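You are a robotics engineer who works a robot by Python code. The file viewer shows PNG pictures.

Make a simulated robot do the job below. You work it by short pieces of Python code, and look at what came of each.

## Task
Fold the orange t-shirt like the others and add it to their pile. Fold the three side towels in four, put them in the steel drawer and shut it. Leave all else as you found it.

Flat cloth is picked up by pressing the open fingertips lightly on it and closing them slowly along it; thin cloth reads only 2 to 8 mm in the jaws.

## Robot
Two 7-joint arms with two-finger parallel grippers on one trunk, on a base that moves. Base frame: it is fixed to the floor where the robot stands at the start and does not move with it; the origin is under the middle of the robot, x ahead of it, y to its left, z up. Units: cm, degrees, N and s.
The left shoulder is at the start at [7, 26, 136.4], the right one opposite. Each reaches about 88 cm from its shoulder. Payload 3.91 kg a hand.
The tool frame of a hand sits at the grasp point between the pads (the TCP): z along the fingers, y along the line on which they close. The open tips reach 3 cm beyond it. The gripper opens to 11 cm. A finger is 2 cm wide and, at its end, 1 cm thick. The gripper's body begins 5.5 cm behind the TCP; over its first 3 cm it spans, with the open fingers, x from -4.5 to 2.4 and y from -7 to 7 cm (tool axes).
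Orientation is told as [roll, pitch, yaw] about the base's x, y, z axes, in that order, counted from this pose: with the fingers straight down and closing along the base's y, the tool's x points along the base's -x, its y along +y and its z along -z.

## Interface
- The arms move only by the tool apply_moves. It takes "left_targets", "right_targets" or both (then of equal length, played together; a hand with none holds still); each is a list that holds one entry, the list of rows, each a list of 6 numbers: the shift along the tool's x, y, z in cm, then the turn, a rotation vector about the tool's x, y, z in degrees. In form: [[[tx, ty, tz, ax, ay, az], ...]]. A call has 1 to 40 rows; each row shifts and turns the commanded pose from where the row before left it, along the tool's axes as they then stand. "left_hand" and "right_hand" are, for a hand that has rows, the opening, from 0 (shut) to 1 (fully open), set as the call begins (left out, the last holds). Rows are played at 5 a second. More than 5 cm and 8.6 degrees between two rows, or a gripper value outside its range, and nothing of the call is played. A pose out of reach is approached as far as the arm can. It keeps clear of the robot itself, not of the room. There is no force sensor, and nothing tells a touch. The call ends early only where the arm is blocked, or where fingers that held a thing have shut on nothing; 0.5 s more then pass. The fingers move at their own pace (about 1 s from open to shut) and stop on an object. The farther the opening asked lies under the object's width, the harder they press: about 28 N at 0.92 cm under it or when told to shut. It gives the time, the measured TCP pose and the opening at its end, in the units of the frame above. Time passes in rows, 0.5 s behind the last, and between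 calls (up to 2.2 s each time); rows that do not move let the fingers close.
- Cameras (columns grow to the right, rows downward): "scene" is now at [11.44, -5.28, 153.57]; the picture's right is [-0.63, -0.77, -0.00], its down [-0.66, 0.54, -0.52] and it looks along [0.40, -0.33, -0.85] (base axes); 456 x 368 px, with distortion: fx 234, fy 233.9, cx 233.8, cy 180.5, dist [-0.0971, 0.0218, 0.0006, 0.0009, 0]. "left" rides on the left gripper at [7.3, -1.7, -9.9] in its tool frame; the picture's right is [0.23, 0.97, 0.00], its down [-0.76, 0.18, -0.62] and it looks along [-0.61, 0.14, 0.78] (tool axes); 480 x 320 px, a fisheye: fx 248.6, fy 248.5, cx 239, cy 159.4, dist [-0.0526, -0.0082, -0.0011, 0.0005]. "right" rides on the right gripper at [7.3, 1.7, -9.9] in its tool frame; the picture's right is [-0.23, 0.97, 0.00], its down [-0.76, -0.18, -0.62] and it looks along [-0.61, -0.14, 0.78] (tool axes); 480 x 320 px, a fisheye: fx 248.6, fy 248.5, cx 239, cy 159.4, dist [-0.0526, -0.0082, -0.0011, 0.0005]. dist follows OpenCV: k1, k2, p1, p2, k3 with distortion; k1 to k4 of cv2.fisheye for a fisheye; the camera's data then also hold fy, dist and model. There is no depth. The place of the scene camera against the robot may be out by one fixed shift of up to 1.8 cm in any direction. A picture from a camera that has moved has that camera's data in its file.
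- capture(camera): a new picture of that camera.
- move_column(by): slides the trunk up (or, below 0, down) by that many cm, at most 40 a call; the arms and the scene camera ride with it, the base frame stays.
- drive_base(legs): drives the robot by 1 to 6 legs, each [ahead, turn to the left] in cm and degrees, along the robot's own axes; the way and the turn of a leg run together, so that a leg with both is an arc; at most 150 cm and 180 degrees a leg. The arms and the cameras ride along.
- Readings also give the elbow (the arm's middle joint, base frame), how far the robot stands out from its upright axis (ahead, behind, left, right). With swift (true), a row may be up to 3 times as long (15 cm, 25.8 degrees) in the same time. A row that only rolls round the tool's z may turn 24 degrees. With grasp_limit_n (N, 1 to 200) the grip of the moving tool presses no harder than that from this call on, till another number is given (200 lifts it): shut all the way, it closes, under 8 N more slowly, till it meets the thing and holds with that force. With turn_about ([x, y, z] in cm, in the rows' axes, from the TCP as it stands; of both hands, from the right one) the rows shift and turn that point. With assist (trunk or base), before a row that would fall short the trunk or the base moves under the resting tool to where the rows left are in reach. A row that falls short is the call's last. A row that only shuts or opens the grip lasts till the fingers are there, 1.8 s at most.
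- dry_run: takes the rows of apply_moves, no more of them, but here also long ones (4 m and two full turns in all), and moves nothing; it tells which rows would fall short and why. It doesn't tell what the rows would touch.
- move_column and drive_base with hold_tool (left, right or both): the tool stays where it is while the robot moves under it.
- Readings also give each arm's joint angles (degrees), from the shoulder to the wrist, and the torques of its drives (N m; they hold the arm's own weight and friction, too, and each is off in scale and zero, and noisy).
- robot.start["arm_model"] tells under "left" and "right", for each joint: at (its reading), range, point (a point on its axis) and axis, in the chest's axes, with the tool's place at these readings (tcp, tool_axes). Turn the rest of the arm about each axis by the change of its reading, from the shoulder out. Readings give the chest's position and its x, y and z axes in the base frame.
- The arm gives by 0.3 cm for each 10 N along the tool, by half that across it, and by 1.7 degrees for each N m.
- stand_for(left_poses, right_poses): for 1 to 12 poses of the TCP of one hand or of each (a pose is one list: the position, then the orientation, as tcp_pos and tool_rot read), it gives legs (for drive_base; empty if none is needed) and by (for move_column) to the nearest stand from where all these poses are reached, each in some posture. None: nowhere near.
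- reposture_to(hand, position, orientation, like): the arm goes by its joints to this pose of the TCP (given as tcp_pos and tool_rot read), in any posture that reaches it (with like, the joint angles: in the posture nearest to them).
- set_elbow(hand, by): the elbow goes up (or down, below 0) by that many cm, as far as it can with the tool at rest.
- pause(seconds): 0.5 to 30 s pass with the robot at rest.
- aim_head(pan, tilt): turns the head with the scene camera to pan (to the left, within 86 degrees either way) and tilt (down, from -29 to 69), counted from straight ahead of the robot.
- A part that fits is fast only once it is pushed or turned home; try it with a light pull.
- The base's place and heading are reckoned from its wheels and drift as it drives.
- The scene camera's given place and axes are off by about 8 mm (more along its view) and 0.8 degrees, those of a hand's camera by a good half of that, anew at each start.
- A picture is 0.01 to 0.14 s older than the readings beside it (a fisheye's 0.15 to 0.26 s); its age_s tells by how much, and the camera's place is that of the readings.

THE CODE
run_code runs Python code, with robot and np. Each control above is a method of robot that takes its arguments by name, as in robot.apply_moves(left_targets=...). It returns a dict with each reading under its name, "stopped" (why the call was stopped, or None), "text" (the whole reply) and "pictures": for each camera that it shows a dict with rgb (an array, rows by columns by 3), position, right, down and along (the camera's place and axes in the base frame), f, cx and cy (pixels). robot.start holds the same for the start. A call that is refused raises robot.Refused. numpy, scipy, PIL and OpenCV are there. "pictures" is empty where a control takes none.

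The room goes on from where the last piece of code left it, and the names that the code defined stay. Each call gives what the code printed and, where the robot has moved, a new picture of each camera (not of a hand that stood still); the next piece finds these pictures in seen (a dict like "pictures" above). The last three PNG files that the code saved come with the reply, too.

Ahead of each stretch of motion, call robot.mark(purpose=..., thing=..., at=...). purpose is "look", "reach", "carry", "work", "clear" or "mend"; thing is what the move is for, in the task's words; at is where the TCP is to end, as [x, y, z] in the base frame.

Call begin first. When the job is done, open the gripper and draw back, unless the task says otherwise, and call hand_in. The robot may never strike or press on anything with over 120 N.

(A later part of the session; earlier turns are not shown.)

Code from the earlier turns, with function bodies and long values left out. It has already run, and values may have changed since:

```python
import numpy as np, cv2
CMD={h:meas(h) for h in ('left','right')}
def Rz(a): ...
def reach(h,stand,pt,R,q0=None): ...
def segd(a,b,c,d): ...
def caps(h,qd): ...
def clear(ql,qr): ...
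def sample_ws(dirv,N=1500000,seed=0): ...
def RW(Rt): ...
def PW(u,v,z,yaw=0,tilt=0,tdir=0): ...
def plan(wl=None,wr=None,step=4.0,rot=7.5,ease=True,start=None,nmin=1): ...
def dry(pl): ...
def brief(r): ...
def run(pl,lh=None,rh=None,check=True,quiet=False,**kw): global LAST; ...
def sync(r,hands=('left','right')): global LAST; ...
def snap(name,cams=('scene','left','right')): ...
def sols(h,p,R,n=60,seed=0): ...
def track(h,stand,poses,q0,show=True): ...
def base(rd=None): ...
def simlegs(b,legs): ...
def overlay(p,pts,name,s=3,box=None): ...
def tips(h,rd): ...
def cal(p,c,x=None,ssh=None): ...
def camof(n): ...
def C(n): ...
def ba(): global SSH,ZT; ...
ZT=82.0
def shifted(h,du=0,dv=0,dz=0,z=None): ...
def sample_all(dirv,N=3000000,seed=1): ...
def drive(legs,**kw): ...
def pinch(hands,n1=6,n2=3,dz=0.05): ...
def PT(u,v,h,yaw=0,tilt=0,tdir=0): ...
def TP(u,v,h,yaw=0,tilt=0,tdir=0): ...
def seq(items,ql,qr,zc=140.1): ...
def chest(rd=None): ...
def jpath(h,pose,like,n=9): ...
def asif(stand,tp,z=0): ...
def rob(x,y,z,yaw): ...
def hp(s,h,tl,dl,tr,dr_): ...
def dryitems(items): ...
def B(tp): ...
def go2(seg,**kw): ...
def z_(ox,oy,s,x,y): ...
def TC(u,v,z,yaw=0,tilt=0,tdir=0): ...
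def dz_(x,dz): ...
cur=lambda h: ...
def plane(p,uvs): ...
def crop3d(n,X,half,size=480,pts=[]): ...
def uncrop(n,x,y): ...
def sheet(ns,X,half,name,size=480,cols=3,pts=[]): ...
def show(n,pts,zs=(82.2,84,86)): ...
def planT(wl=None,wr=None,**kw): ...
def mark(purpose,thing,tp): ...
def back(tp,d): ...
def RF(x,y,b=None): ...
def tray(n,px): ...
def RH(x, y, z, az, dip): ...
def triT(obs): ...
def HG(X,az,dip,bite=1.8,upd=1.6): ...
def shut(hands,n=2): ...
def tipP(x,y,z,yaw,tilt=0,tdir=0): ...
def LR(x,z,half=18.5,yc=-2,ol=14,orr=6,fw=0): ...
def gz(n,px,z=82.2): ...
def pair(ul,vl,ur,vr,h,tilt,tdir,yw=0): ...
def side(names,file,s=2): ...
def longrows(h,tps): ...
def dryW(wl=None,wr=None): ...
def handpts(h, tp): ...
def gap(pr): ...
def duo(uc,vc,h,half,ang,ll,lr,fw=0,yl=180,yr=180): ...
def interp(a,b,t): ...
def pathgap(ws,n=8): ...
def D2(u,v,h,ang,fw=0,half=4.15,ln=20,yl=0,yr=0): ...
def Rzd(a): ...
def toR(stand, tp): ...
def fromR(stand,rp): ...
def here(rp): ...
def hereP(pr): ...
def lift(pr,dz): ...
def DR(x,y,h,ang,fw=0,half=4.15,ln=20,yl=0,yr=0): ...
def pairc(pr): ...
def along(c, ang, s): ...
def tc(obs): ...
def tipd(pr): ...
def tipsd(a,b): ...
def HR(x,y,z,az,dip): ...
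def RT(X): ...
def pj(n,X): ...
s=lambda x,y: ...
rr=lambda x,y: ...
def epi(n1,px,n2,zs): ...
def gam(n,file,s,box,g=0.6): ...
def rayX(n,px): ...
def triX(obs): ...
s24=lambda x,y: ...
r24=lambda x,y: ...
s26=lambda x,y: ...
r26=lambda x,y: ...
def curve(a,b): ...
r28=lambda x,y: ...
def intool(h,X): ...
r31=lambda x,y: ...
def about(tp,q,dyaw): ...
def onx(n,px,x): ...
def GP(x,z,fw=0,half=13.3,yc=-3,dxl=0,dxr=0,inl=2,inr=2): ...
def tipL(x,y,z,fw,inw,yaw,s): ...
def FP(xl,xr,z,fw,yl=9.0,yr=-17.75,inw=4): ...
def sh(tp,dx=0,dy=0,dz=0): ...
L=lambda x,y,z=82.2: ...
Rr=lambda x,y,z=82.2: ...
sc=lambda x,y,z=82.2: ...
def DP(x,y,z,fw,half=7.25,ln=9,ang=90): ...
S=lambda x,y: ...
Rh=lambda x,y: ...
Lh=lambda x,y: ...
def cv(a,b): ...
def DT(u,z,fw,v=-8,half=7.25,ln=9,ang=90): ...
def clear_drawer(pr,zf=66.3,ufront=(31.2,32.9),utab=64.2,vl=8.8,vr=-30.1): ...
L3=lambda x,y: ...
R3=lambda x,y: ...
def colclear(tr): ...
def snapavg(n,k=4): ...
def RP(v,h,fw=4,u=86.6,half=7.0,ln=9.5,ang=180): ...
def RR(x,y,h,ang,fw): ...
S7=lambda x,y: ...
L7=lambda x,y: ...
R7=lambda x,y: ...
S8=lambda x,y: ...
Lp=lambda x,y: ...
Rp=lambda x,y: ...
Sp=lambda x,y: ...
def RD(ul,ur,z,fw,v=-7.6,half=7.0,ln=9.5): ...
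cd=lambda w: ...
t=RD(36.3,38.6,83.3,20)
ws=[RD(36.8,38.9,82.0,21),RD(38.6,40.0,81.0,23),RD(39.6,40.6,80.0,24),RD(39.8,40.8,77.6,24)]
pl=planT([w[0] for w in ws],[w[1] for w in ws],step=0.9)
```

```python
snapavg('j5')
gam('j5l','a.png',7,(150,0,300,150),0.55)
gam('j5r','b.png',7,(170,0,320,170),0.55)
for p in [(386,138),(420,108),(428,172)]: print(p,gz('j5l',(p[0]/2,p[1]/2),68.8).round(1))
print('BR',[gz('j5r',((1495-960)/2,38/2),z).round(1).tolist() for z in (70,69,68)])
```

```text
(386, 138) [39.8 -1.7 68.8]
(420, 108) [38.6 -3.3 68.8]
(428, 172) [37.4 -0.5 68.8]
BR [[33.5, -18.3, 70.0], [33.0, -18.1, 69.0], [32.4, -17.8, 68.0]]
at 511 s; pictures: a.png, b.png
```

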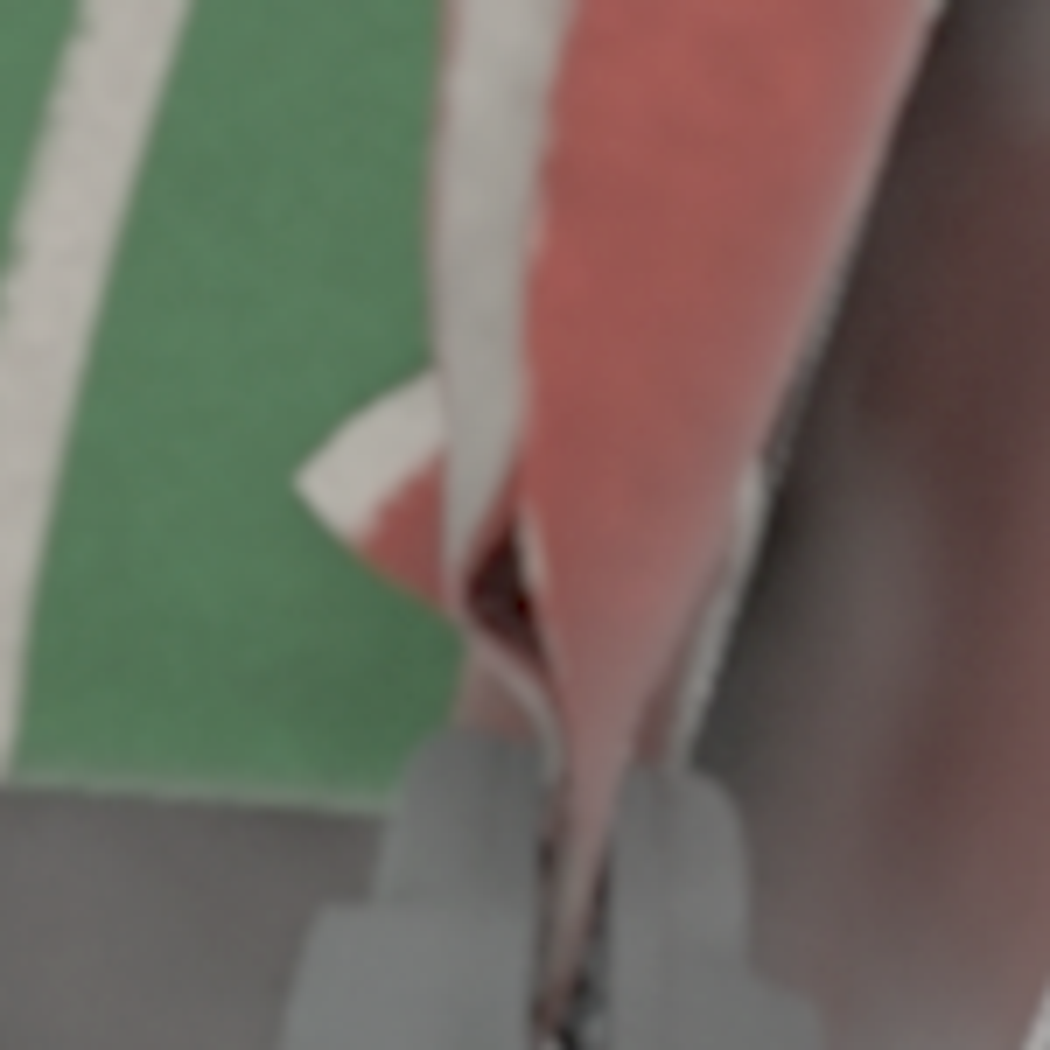

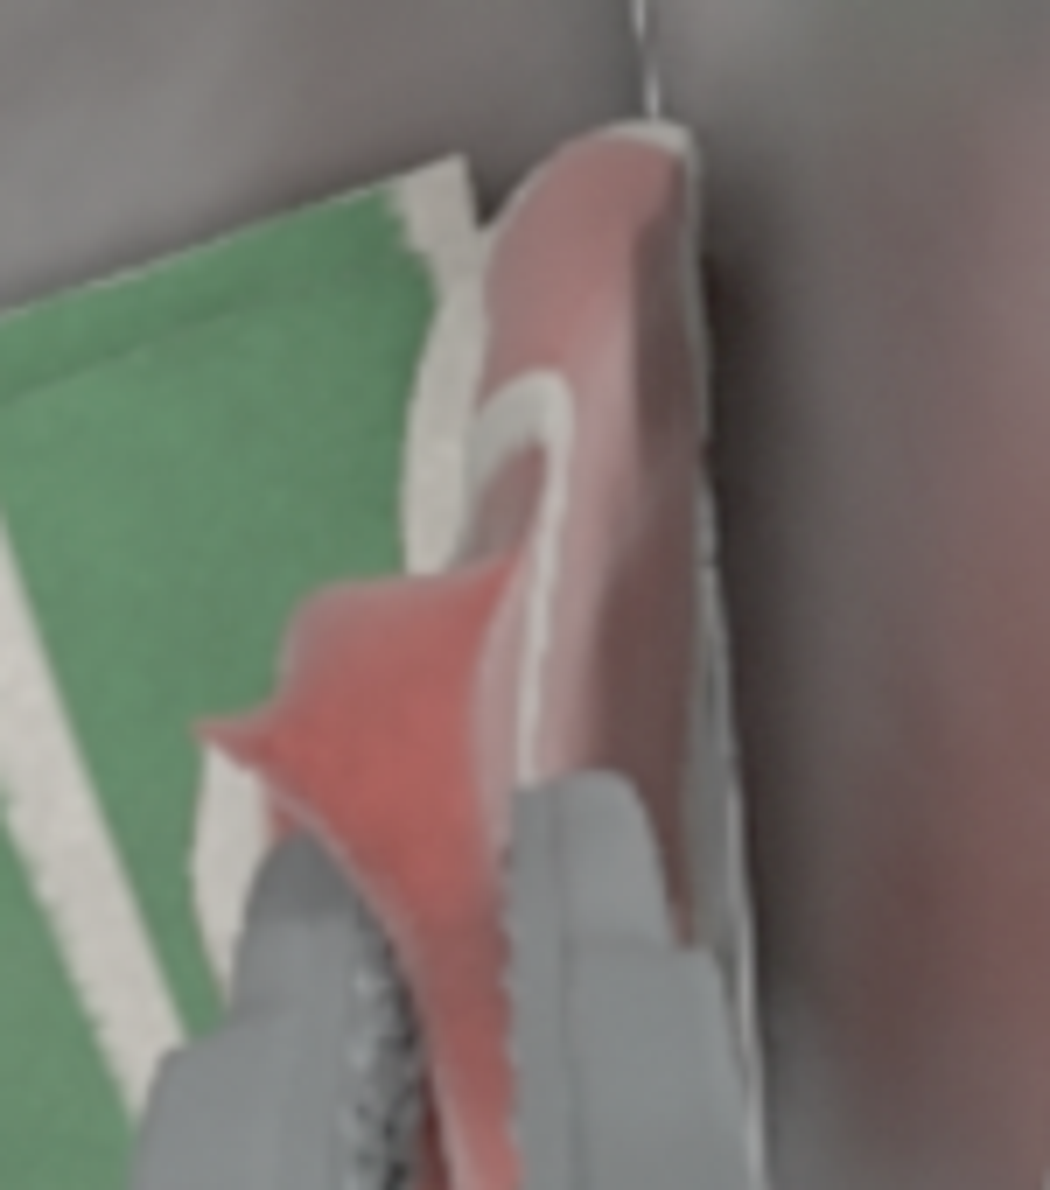

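```python
mark('mend','red side towel',RD(44.5,45,80.5,24)[1])
ws=[RD(41.3,42.1,80.0,24),RD(43.2,43.8,80.9,24),RD(45,45.3,80.3,24)]
pl=planT([w[0] for w in ws],[w[1] for w in ws],step=1.0); print(len(pl['left']))
r=run(pl)
snap('j6')
side(['j6l','j6r'],'a.png',2)
gam('j6s','b.png',7,(170,150,320,260),0.7)
```

```text
8
t 513.2 stop None | base [-5.61, -2.66, -20.3] chest 120.3
 left uvz [46.26 -0.1  83.01] err [ 0.07 -0.02  0.01] 0.1deg w 0.37 elb [ 40.  20. 119.] q [  90    1 -124   69  -56   38 -105]
 right uvz [ 46.53 -15.    82.99] err [ 0.01  0.07 -0.01] 0.2deg w 1.05 elb [ 41. -34. 119.] q [  90   10 -120   73  -62   34   66]
at 513 s; pictures: scene, right, left, a.png, b.png
```

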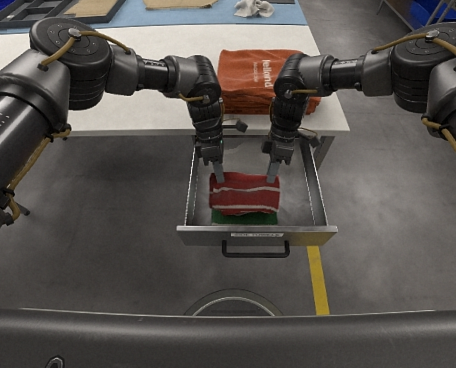

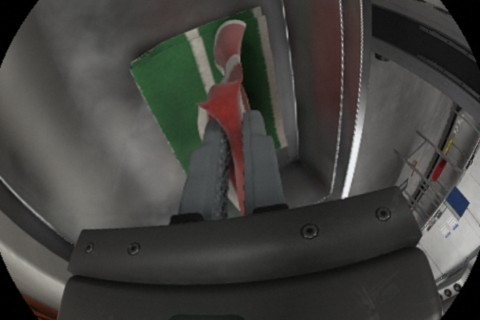

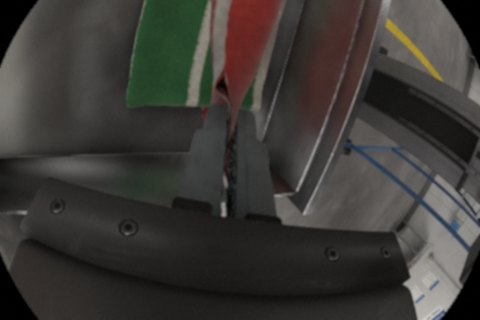

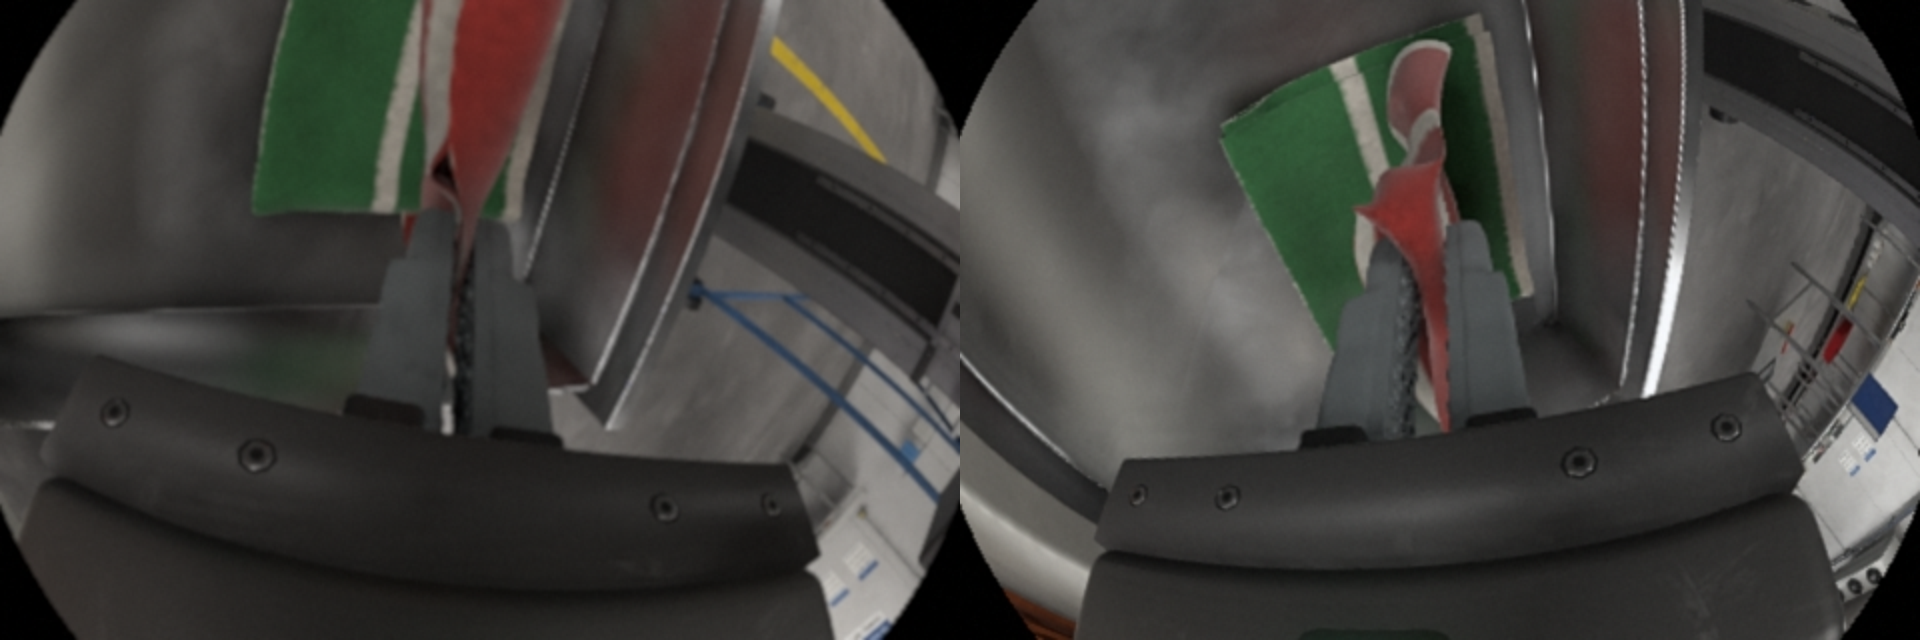

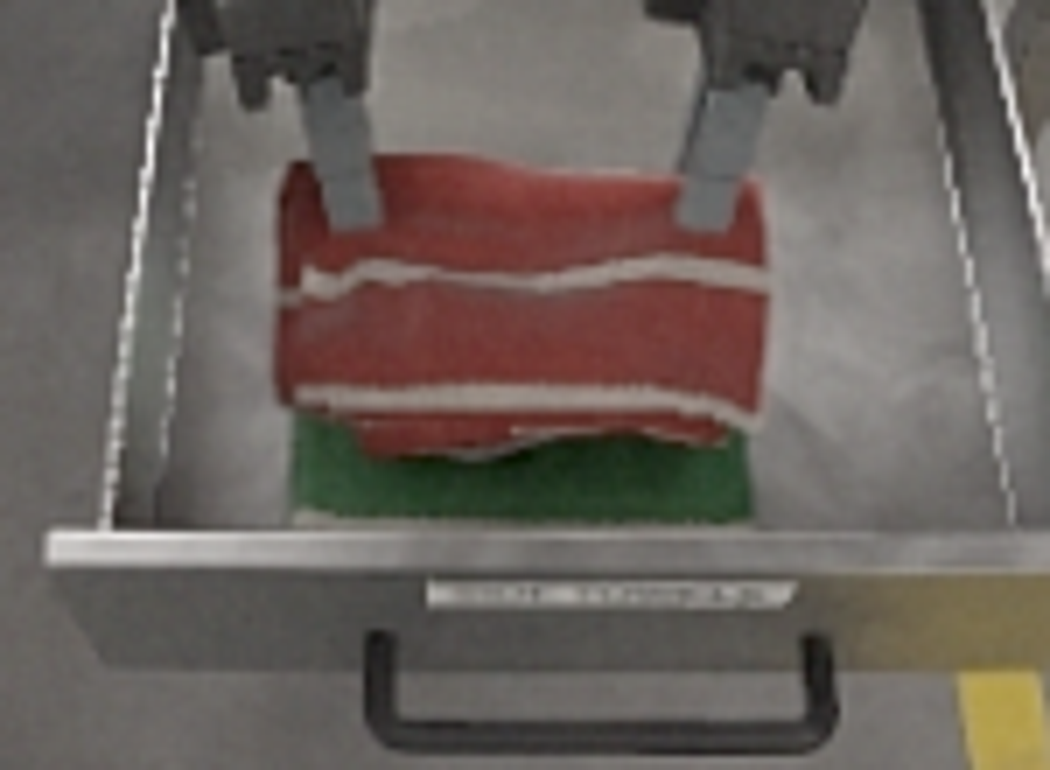

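```python
snapavg('j7',8)
gam('j7s','a.png',16,(203,185,288,228),0.5)
gam('j7l','b.png',7,(160,0,300,150),0.5)
gam('j7r','c.png',7,(180,0,320,150),0.5)
for p in [(365,455),(470,460),(295,400),(725,443),(758,425)]: print(p,[gz('j7s',(170+p[0]/7-.5,150+p[1]/7-.5),z).round(1).tolist() for z in (68.8,70,71.5)])
```

```text
(365, 455) [[39.5, -0.6, 68.8], [39.0, -0.7, 70.0], [38.3, -0.8, 71.5]]
(470, 460) [[39.3, -5.3, 68.8], [38.8, -5.3, 70.0], [38.1, -5.3, 71.5]]
(295, 400) [[42.2, 2.7, 68.8], [41.6, 2.6, 70.0], [40.9, 2.4, 71.5]]
(725, 443) [[40.2, -16.8, 68.8], [39.7, -16.6, 70.0], [39.0, -16.3, 71.5]]
(758, 425) [[41.1, -18.4, 68.8], [40.6, -18.1, 70.0], [39.9, -17.8, 71.5]]
at 513 s; pictures: a.png, b.png, c.png
```

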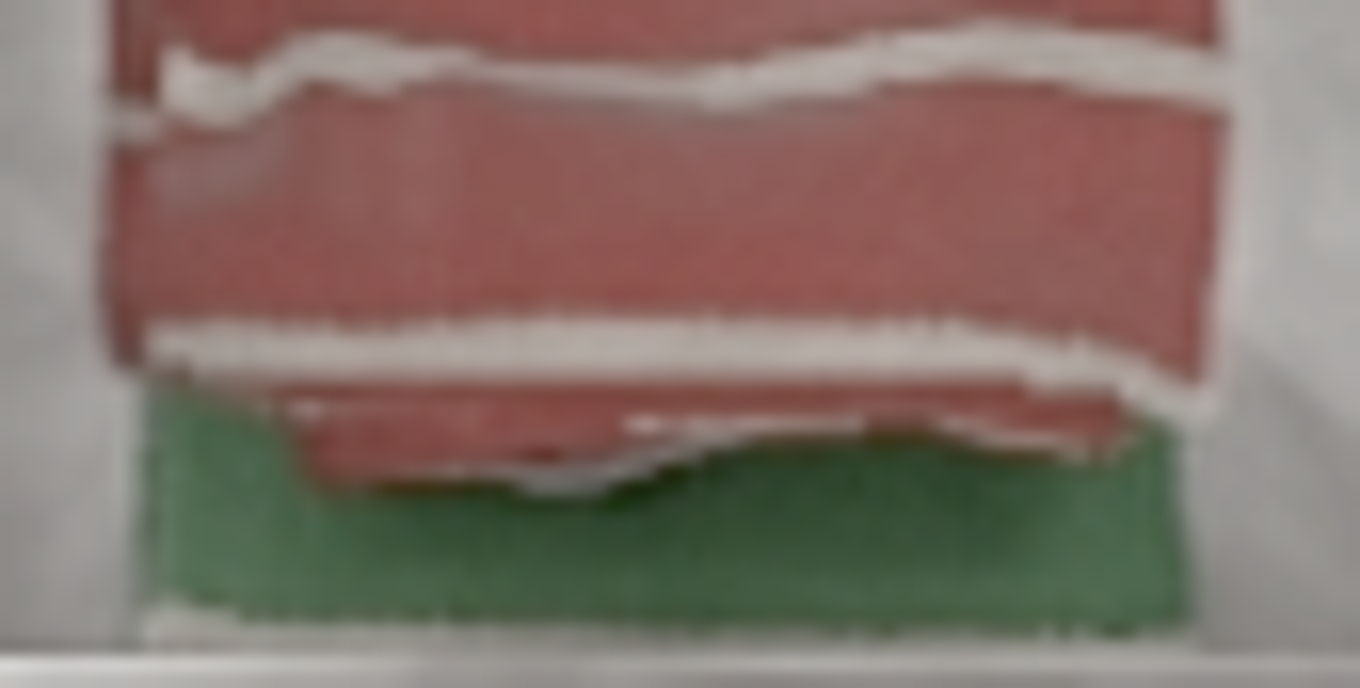

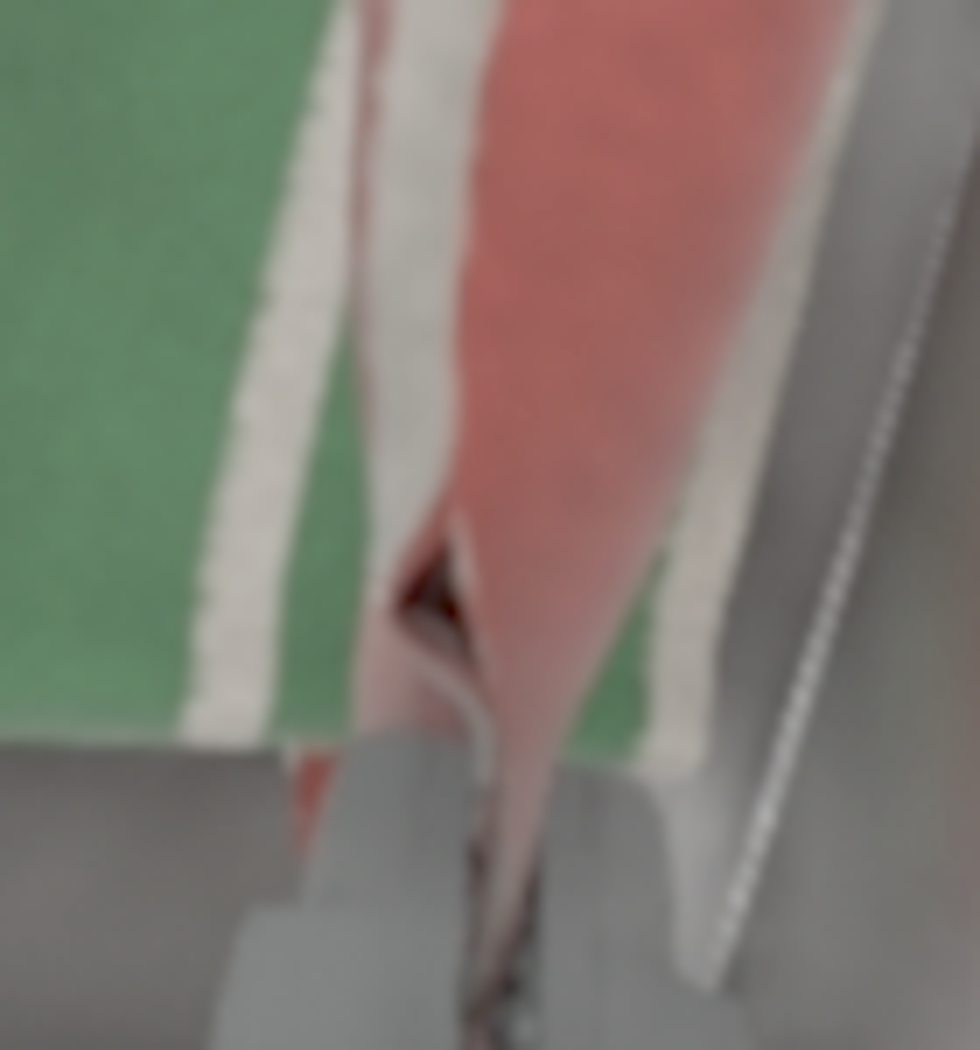

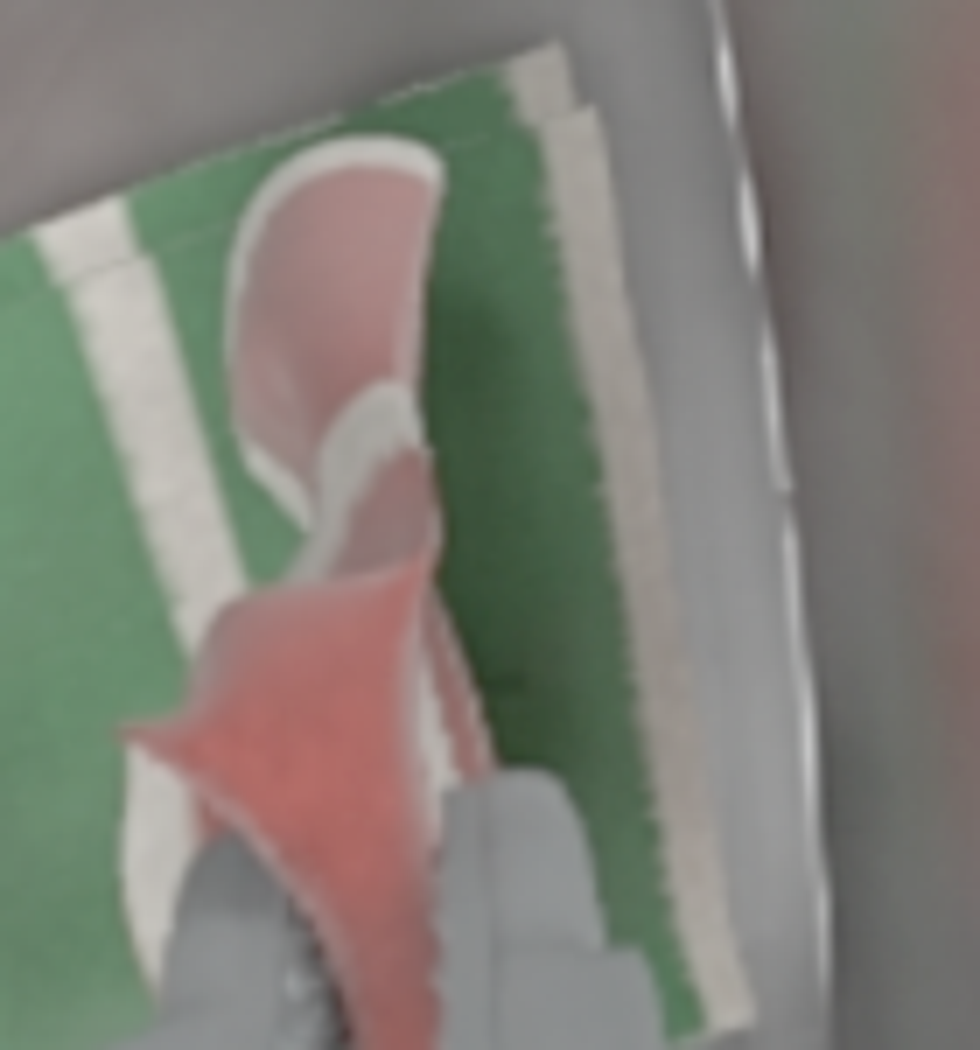

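```python
ws=[RD(46.6,46.4,80.7,24)]
r=run(planT([w[0] for w in ws],[w[1] for w in ws],step=0.8))
snapavg('j8',6)
gam('j8s','a.png',16,(203,180,288,228),0.5)
gam('j8r','c.png',7,(180,0,320,150),0.5)
```

```text
t 514.5 stop None | base [-5.61, -2.66, -20.3] chest 120.3
 left uvz [47.82 -0.17 83.34] err [ 0.01 -0.05 -0.06] 0.1deg w 0.37 elb [ 40.  18. 119.] q [  91   -2 -127   63  -56   42 -109]
 right uvz [ 47.6  -15.05  83.4 ] err [-0.    0.06 -0.  ] 0.3deg w 1.05 elb [ 41. -34. 119.] q [  90   10 -120   70  -63   36   66]
at 515 s; pictures: scene, right, left, a.png, c.png
```

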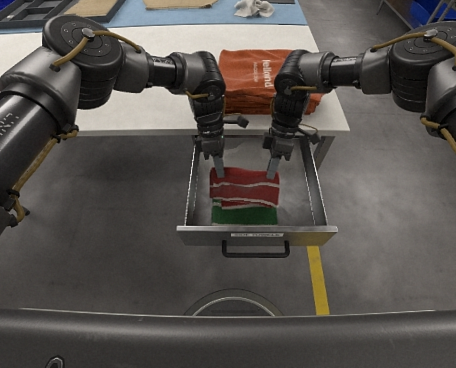

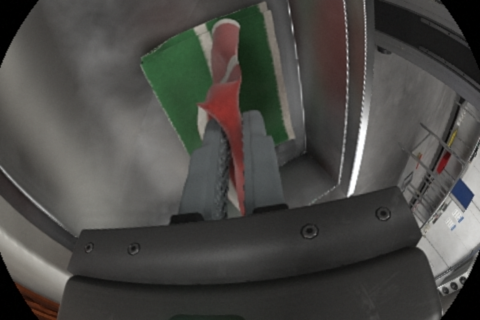

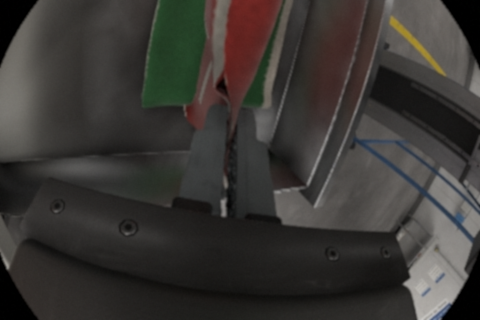

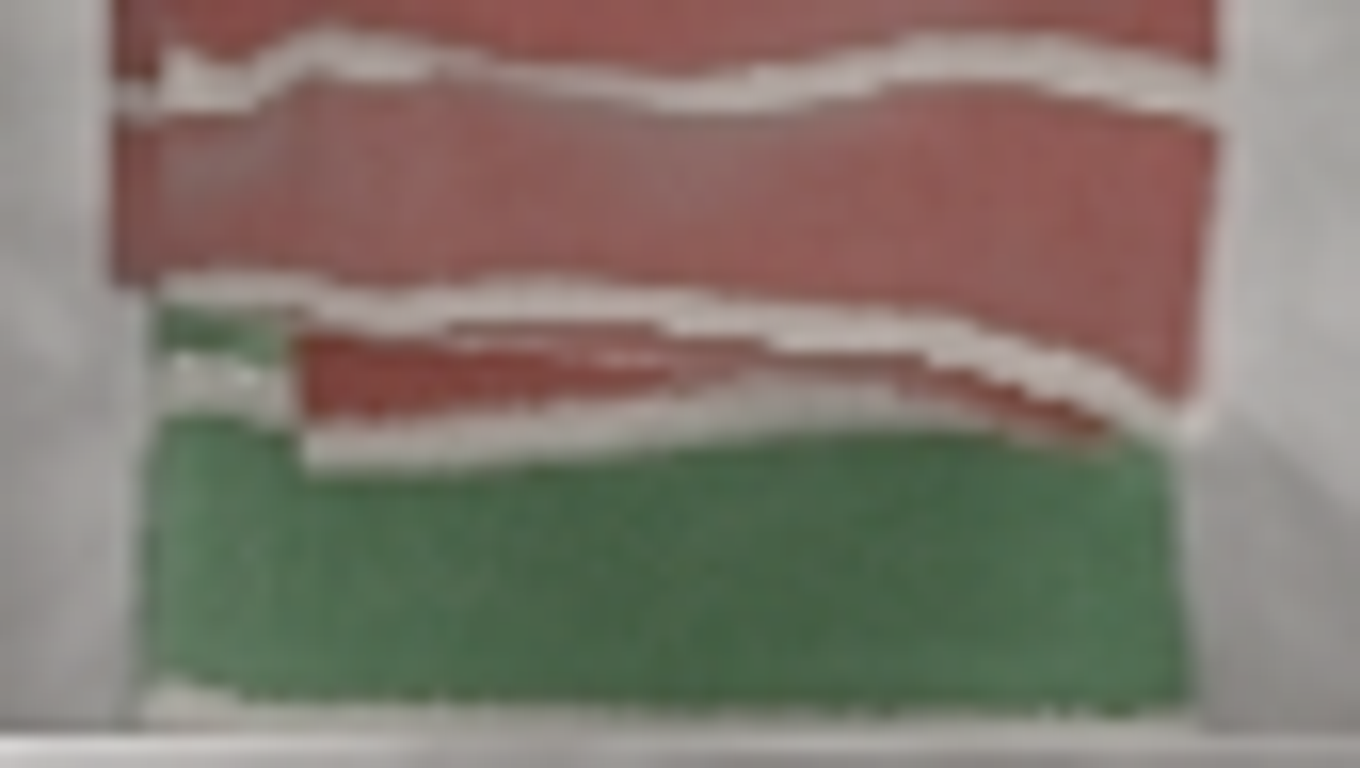

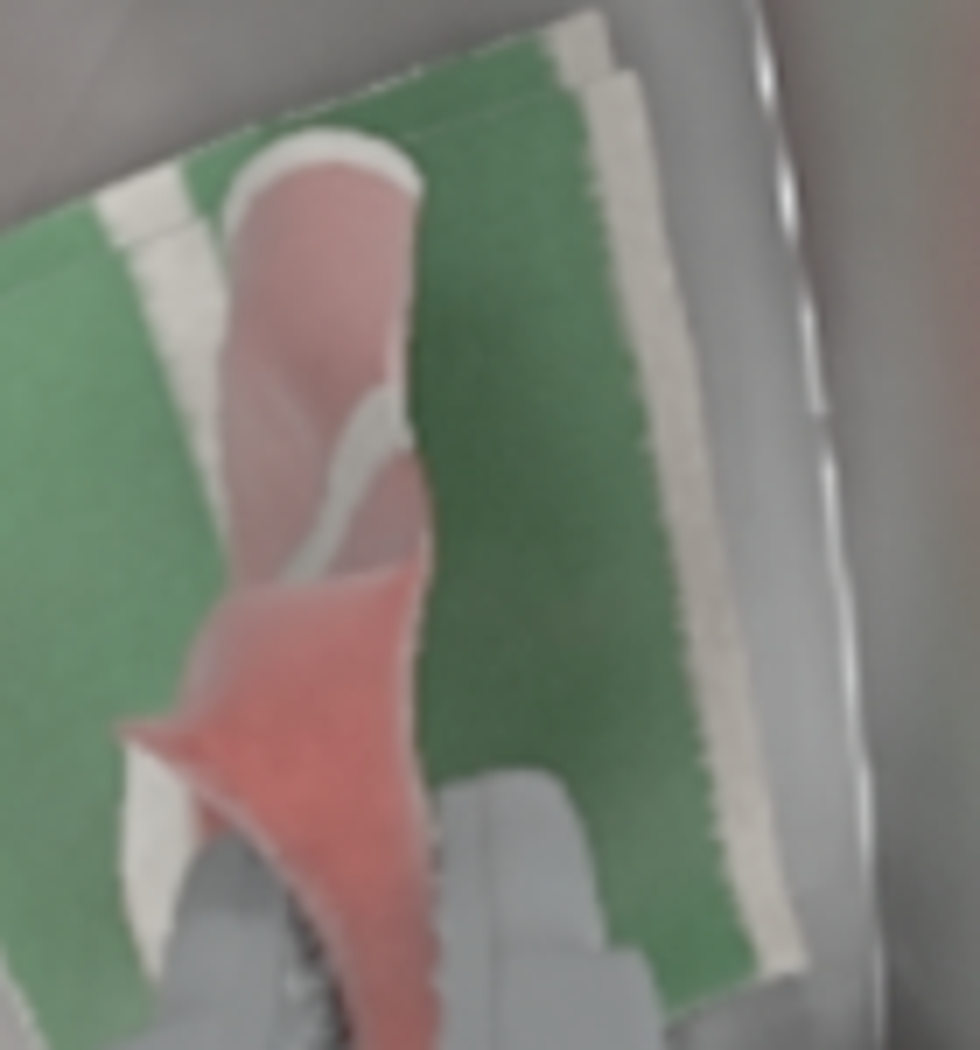

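```python
print(gz('j8s',(203+305/16-.5,180+472/16-.5),68.7))
mark('carry','red side towel',RD(50,50,71,19)[1])
ws=[RD(45.2,45.3,79.7,24),RD(43.4,43.9,79.1,24),RD(41.9,42.8,78.4,24),RD(42.2,43.0,77.4,24)]
r=run(planT([w[0] for w in ws],[w[1] for w in ws],step=0.9))
snapavg('j9',6)
gam('j9s','a.png',16,(203,180,288,228),0.5)
side(['j9l','j9r'],'b.png',2)
```

```text
[41.42 -0.51 68.7 ]
t 517.1 stop None | base [-5.61, -2.66, -20.3] chest 120.3
 left uvz [43.42 -0.01 80.08] err [ 0.05  0.04 -0.02] 0.3deg w 0.37 elb [ 40.  22. 117.] q [  87    4 -121   75  -54   30 -100]
 right uvz [ 44.22 -14.92  80.1 ] err [-0.01  0.09 -0.  ] 0.4deg w 1.05 elb [ 41. -34. 117.] q [  87   10 -121   76  -59   30   67]
at 517 s; pictures: scene, right, left, a.png, b.png
```

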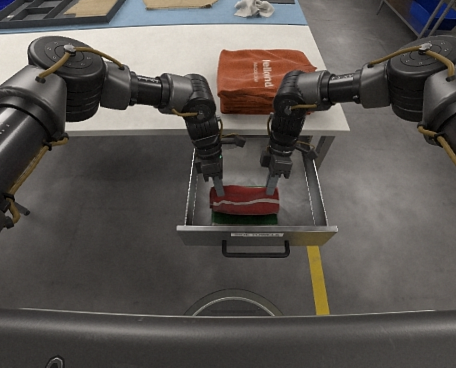

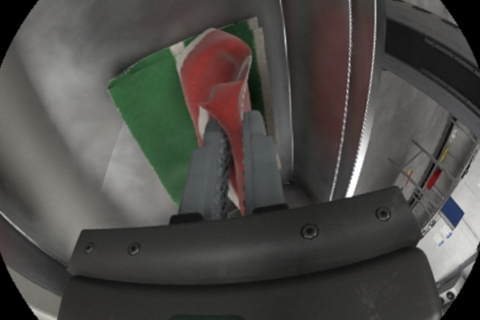

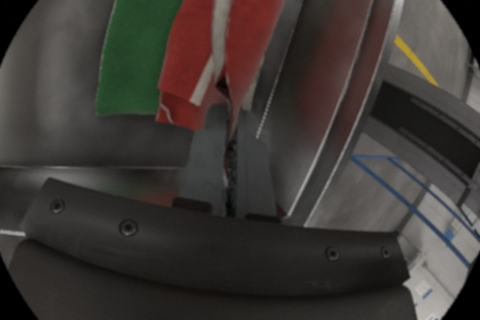

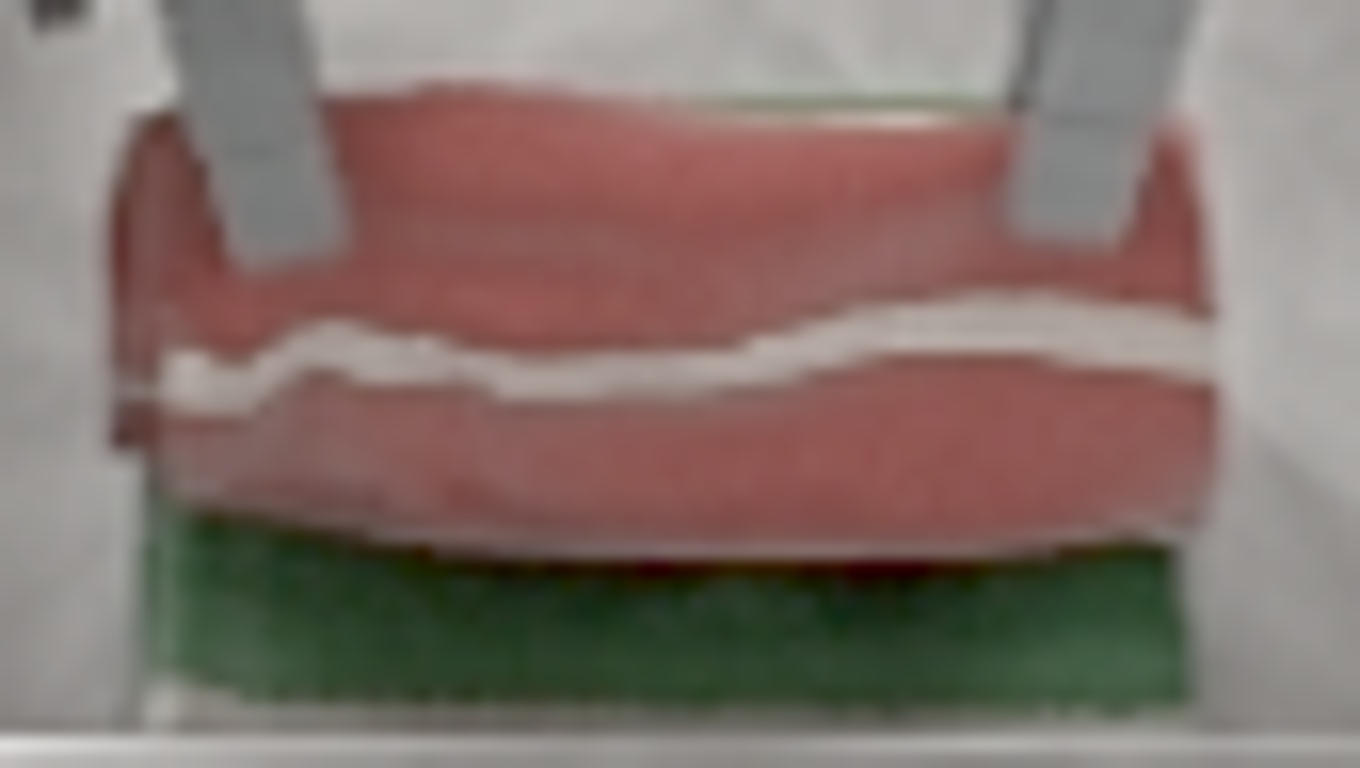

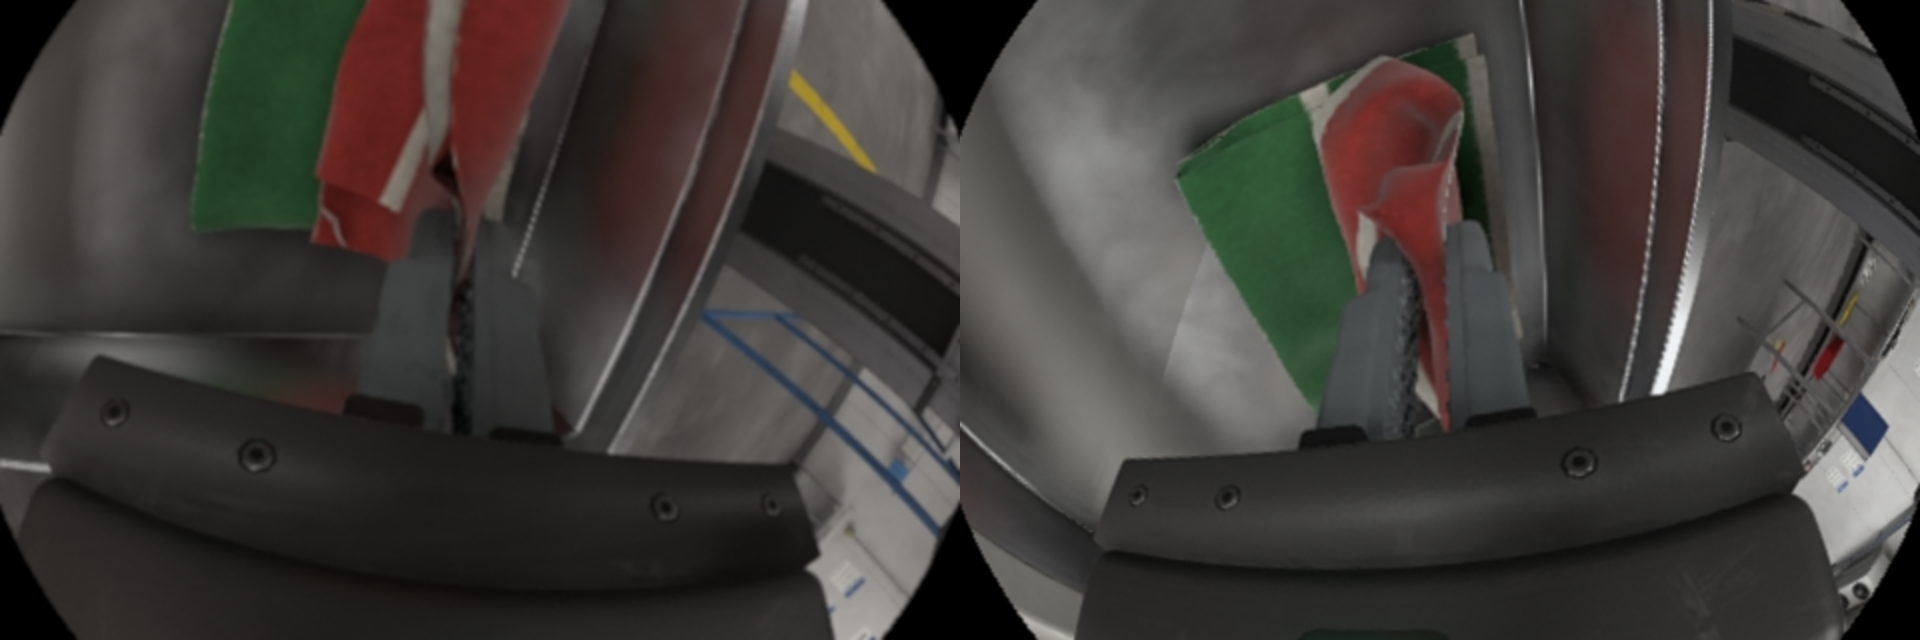

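```python
mark('mend','red side towel',RD(47.3,47.3,70.9,24)[1])
ws=[RD(43,43.3,82,23),RD(39.5,39.5,90.5,21),RD(32,32,93.3,19),RD(26.5,26.5,90.5,17),RD(26.6,26.6,86.6,18),RD(30.5,30.5,85.2,20),RD(36.5,36.5,82.8,23),RD(40.6,40.6,77.6,24),RD(43.8,43.8,73.4,24),RD(47.2,47.2,71.0,24)]
print([cd(w) for w in ws[-5:]])
pl=planT([w[0] for w in ws[:5]],[w[1] for w in ws[:5]],step=2.6)
pl2=plan([B(w[0]) for w in ws[5:]],[B(w[1]) for w in ws[5:]],step=1.8,start={h:pl[h][-1] for h in pl})
pl={h:pl[h]+pl2[h] for h in pl}; print(len(pl['left']))
r=run(pl)
snapavg('k1')
gam('k1s','a.png',8,(180,160,310,245),0.6)
side(['k1l','k1r'],'b.png',2)
```

```text
[{'panel': 5.2, 'table': 25.3, 'wl': 11.5, 'wr': 16.3, 'pile': 28.0}, {'panel': 5.1, 'table': 18.4, 'wl': 10.0, 'wr': 15.3, 'pile': 20.4}, {'panel': 5.4, 'table': 12.3, 'wl': 6.6, 'wr': 11.2, 'pile': 13.7}, {'panel': 8.6, 'table': 7.7, 'wl': 3.8, 'wr': 7.3, 'pile': 9.1}, {'panel': 12.0, 'table': 3.8, 'wl': 3.3, 'wr': 5.2, 'pile': 5.0}]
31
t 523.8 stop None | base [-5.62, -2.66, -20.3] chest 120.4
 left uvz [48.4  -0.12 73.68] err [-0.01 -0.02 -0.02] 0.2deg w 0.37 elb [ 38.  14. 111.] q [  78   -9 -136   43  -52   47 -116]
 right uvz [ 48.35 -15.02  73.66] err [-0.06  0.07 -0.04] 0.4deg w 1.05 elb [ 40. -29. 111.] q [  79    2 -127   52  -58   38   58]
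at 524 s; pictures: scene, right, left, a.png, b.png
```

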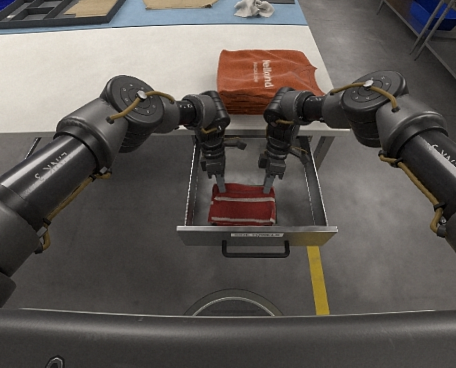

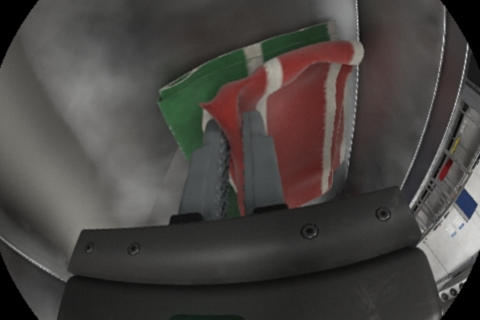

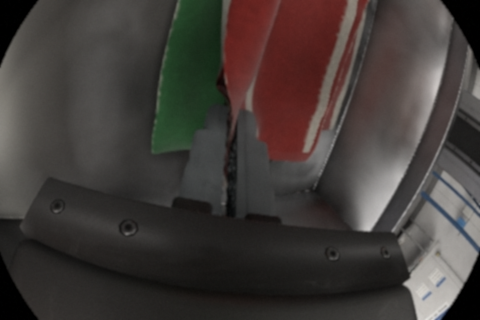

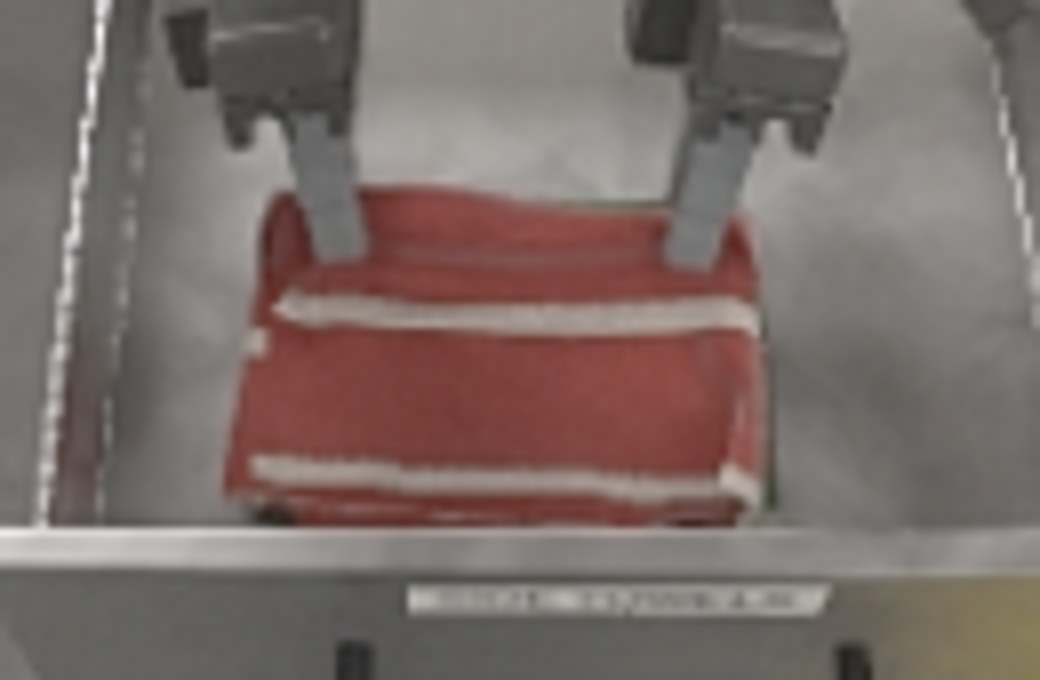

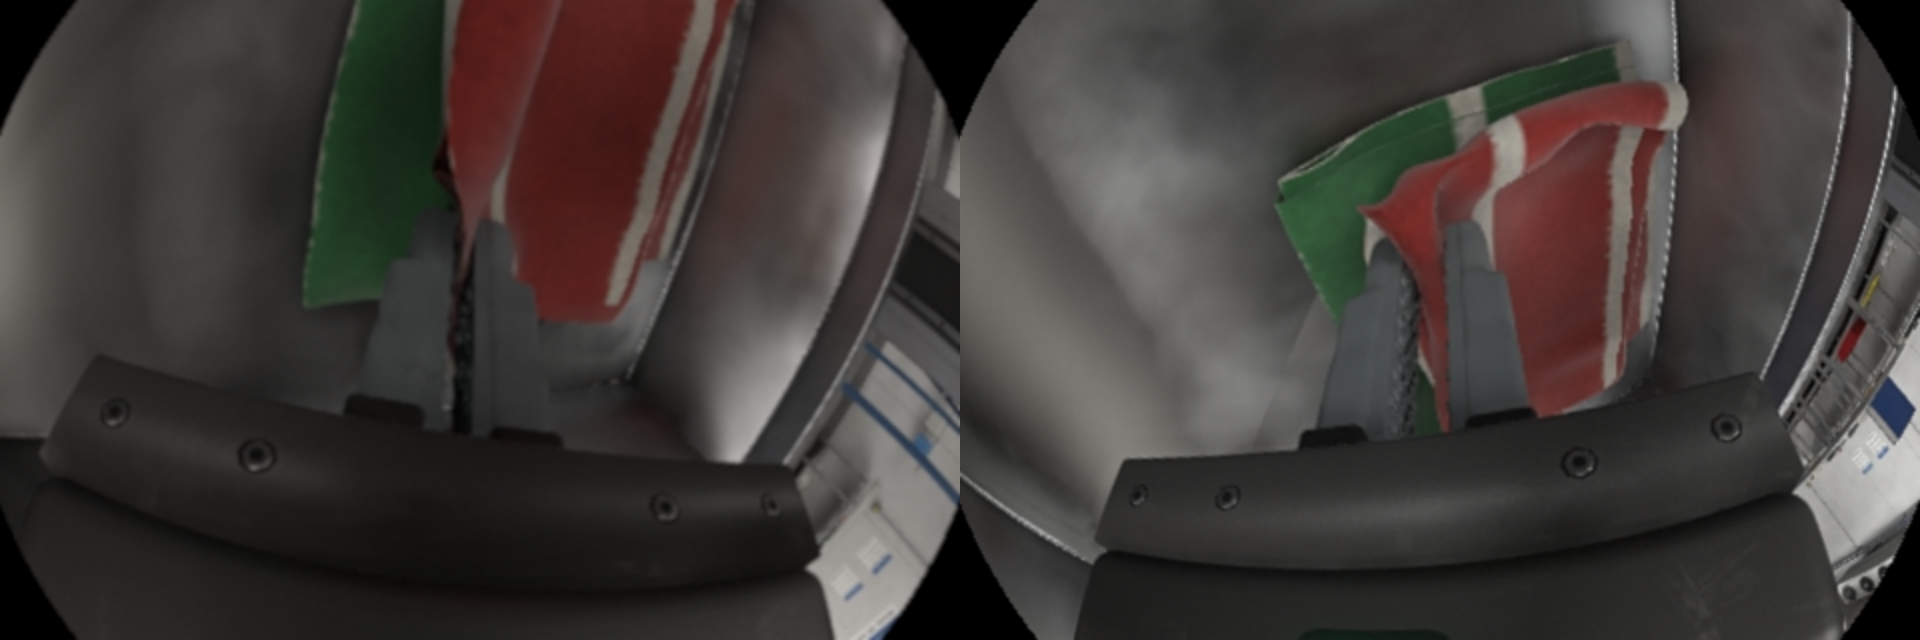

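```python
gam('k1l','a.png',7,(240,30,380,190),0.55)
Lp=lambda x,y,z:gz('k1l',(x/2-.5,y/2-.5),z).round(1)
print('L1',Lp(620,306,69),'L2',Lp(620,321,68.6),'L4',Lp(668,260,68),Lp(668,260,67.4))
print('scene L1',gz('k1s',(180+250/8-.5,160+472/8-.5),69).round(1),'L2',gz('k1s',(180+222/8-.5,160+496/8-.5),68.6).round(1))
```

```text
L1 [37.6  2.9 69. ] L2 [36.7  3.9 68.6] L4 [34.1  0.9 68. ] [33.3  1.2 67.4]
scene L1 [38.   2.7 69. ] L2 [37.2  3.8 68.6]
at 524 s; pictures: a.png
```

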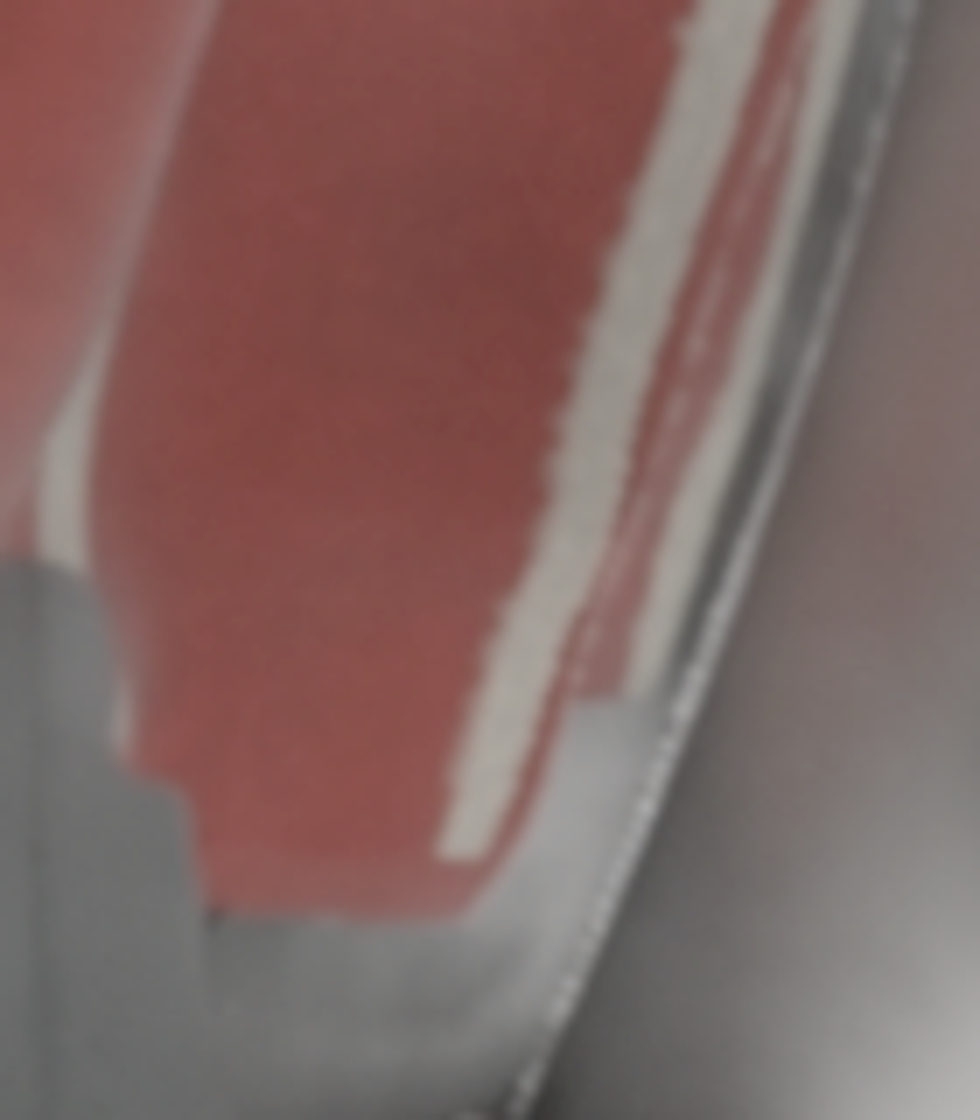

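```python
ws=[RD(47.7,47.7,71.0,24),RD(48.9,48.9,72.4,22),RD(49.4,49.4,75.5,18),RD(48.3,48.3,81,12),RD(45,45,89,6)]
print([cd(w)['table'] for w in ws])
pl=planT([w[0] for w in ws],[w[1] for w in ws],step=1.6,rot=3)
pl={h:[CMD[h]]+pl[h] for h in pl}
mark('clear','red side towel',ws[-1][1])
r=run(pl,lh=4.0,rh=4.4)
snapavg('k2')
gam('k2s','a.png',8,(180,160,310,245),0.6)
side(['k2l','k2r'],'b.png',2)
```

```text
[3.3, 3.1, 4.6, 8.6, 16.6]
t 528.0 stop None | base [-5.61, -2.66, -20.3] chest 120.6
 left uvz [45.34 -0.11 91.98] err [ 0.03 -0.    0.04] 0.3deg w 3.94 elb [ 40.  25. 126.] q [ 101    9 -114   95  -58   15  -92]
 right uvz [ 45.23 -15.01  91.91] err [-0.08  0.09 -0.03] 0.2deg w 4.35 elb [ 39. -40. 126.] q [ 100   20 -112  102  -62   12   84]
at 528 s; pictures: scene, right, left, a.png, b.png
```

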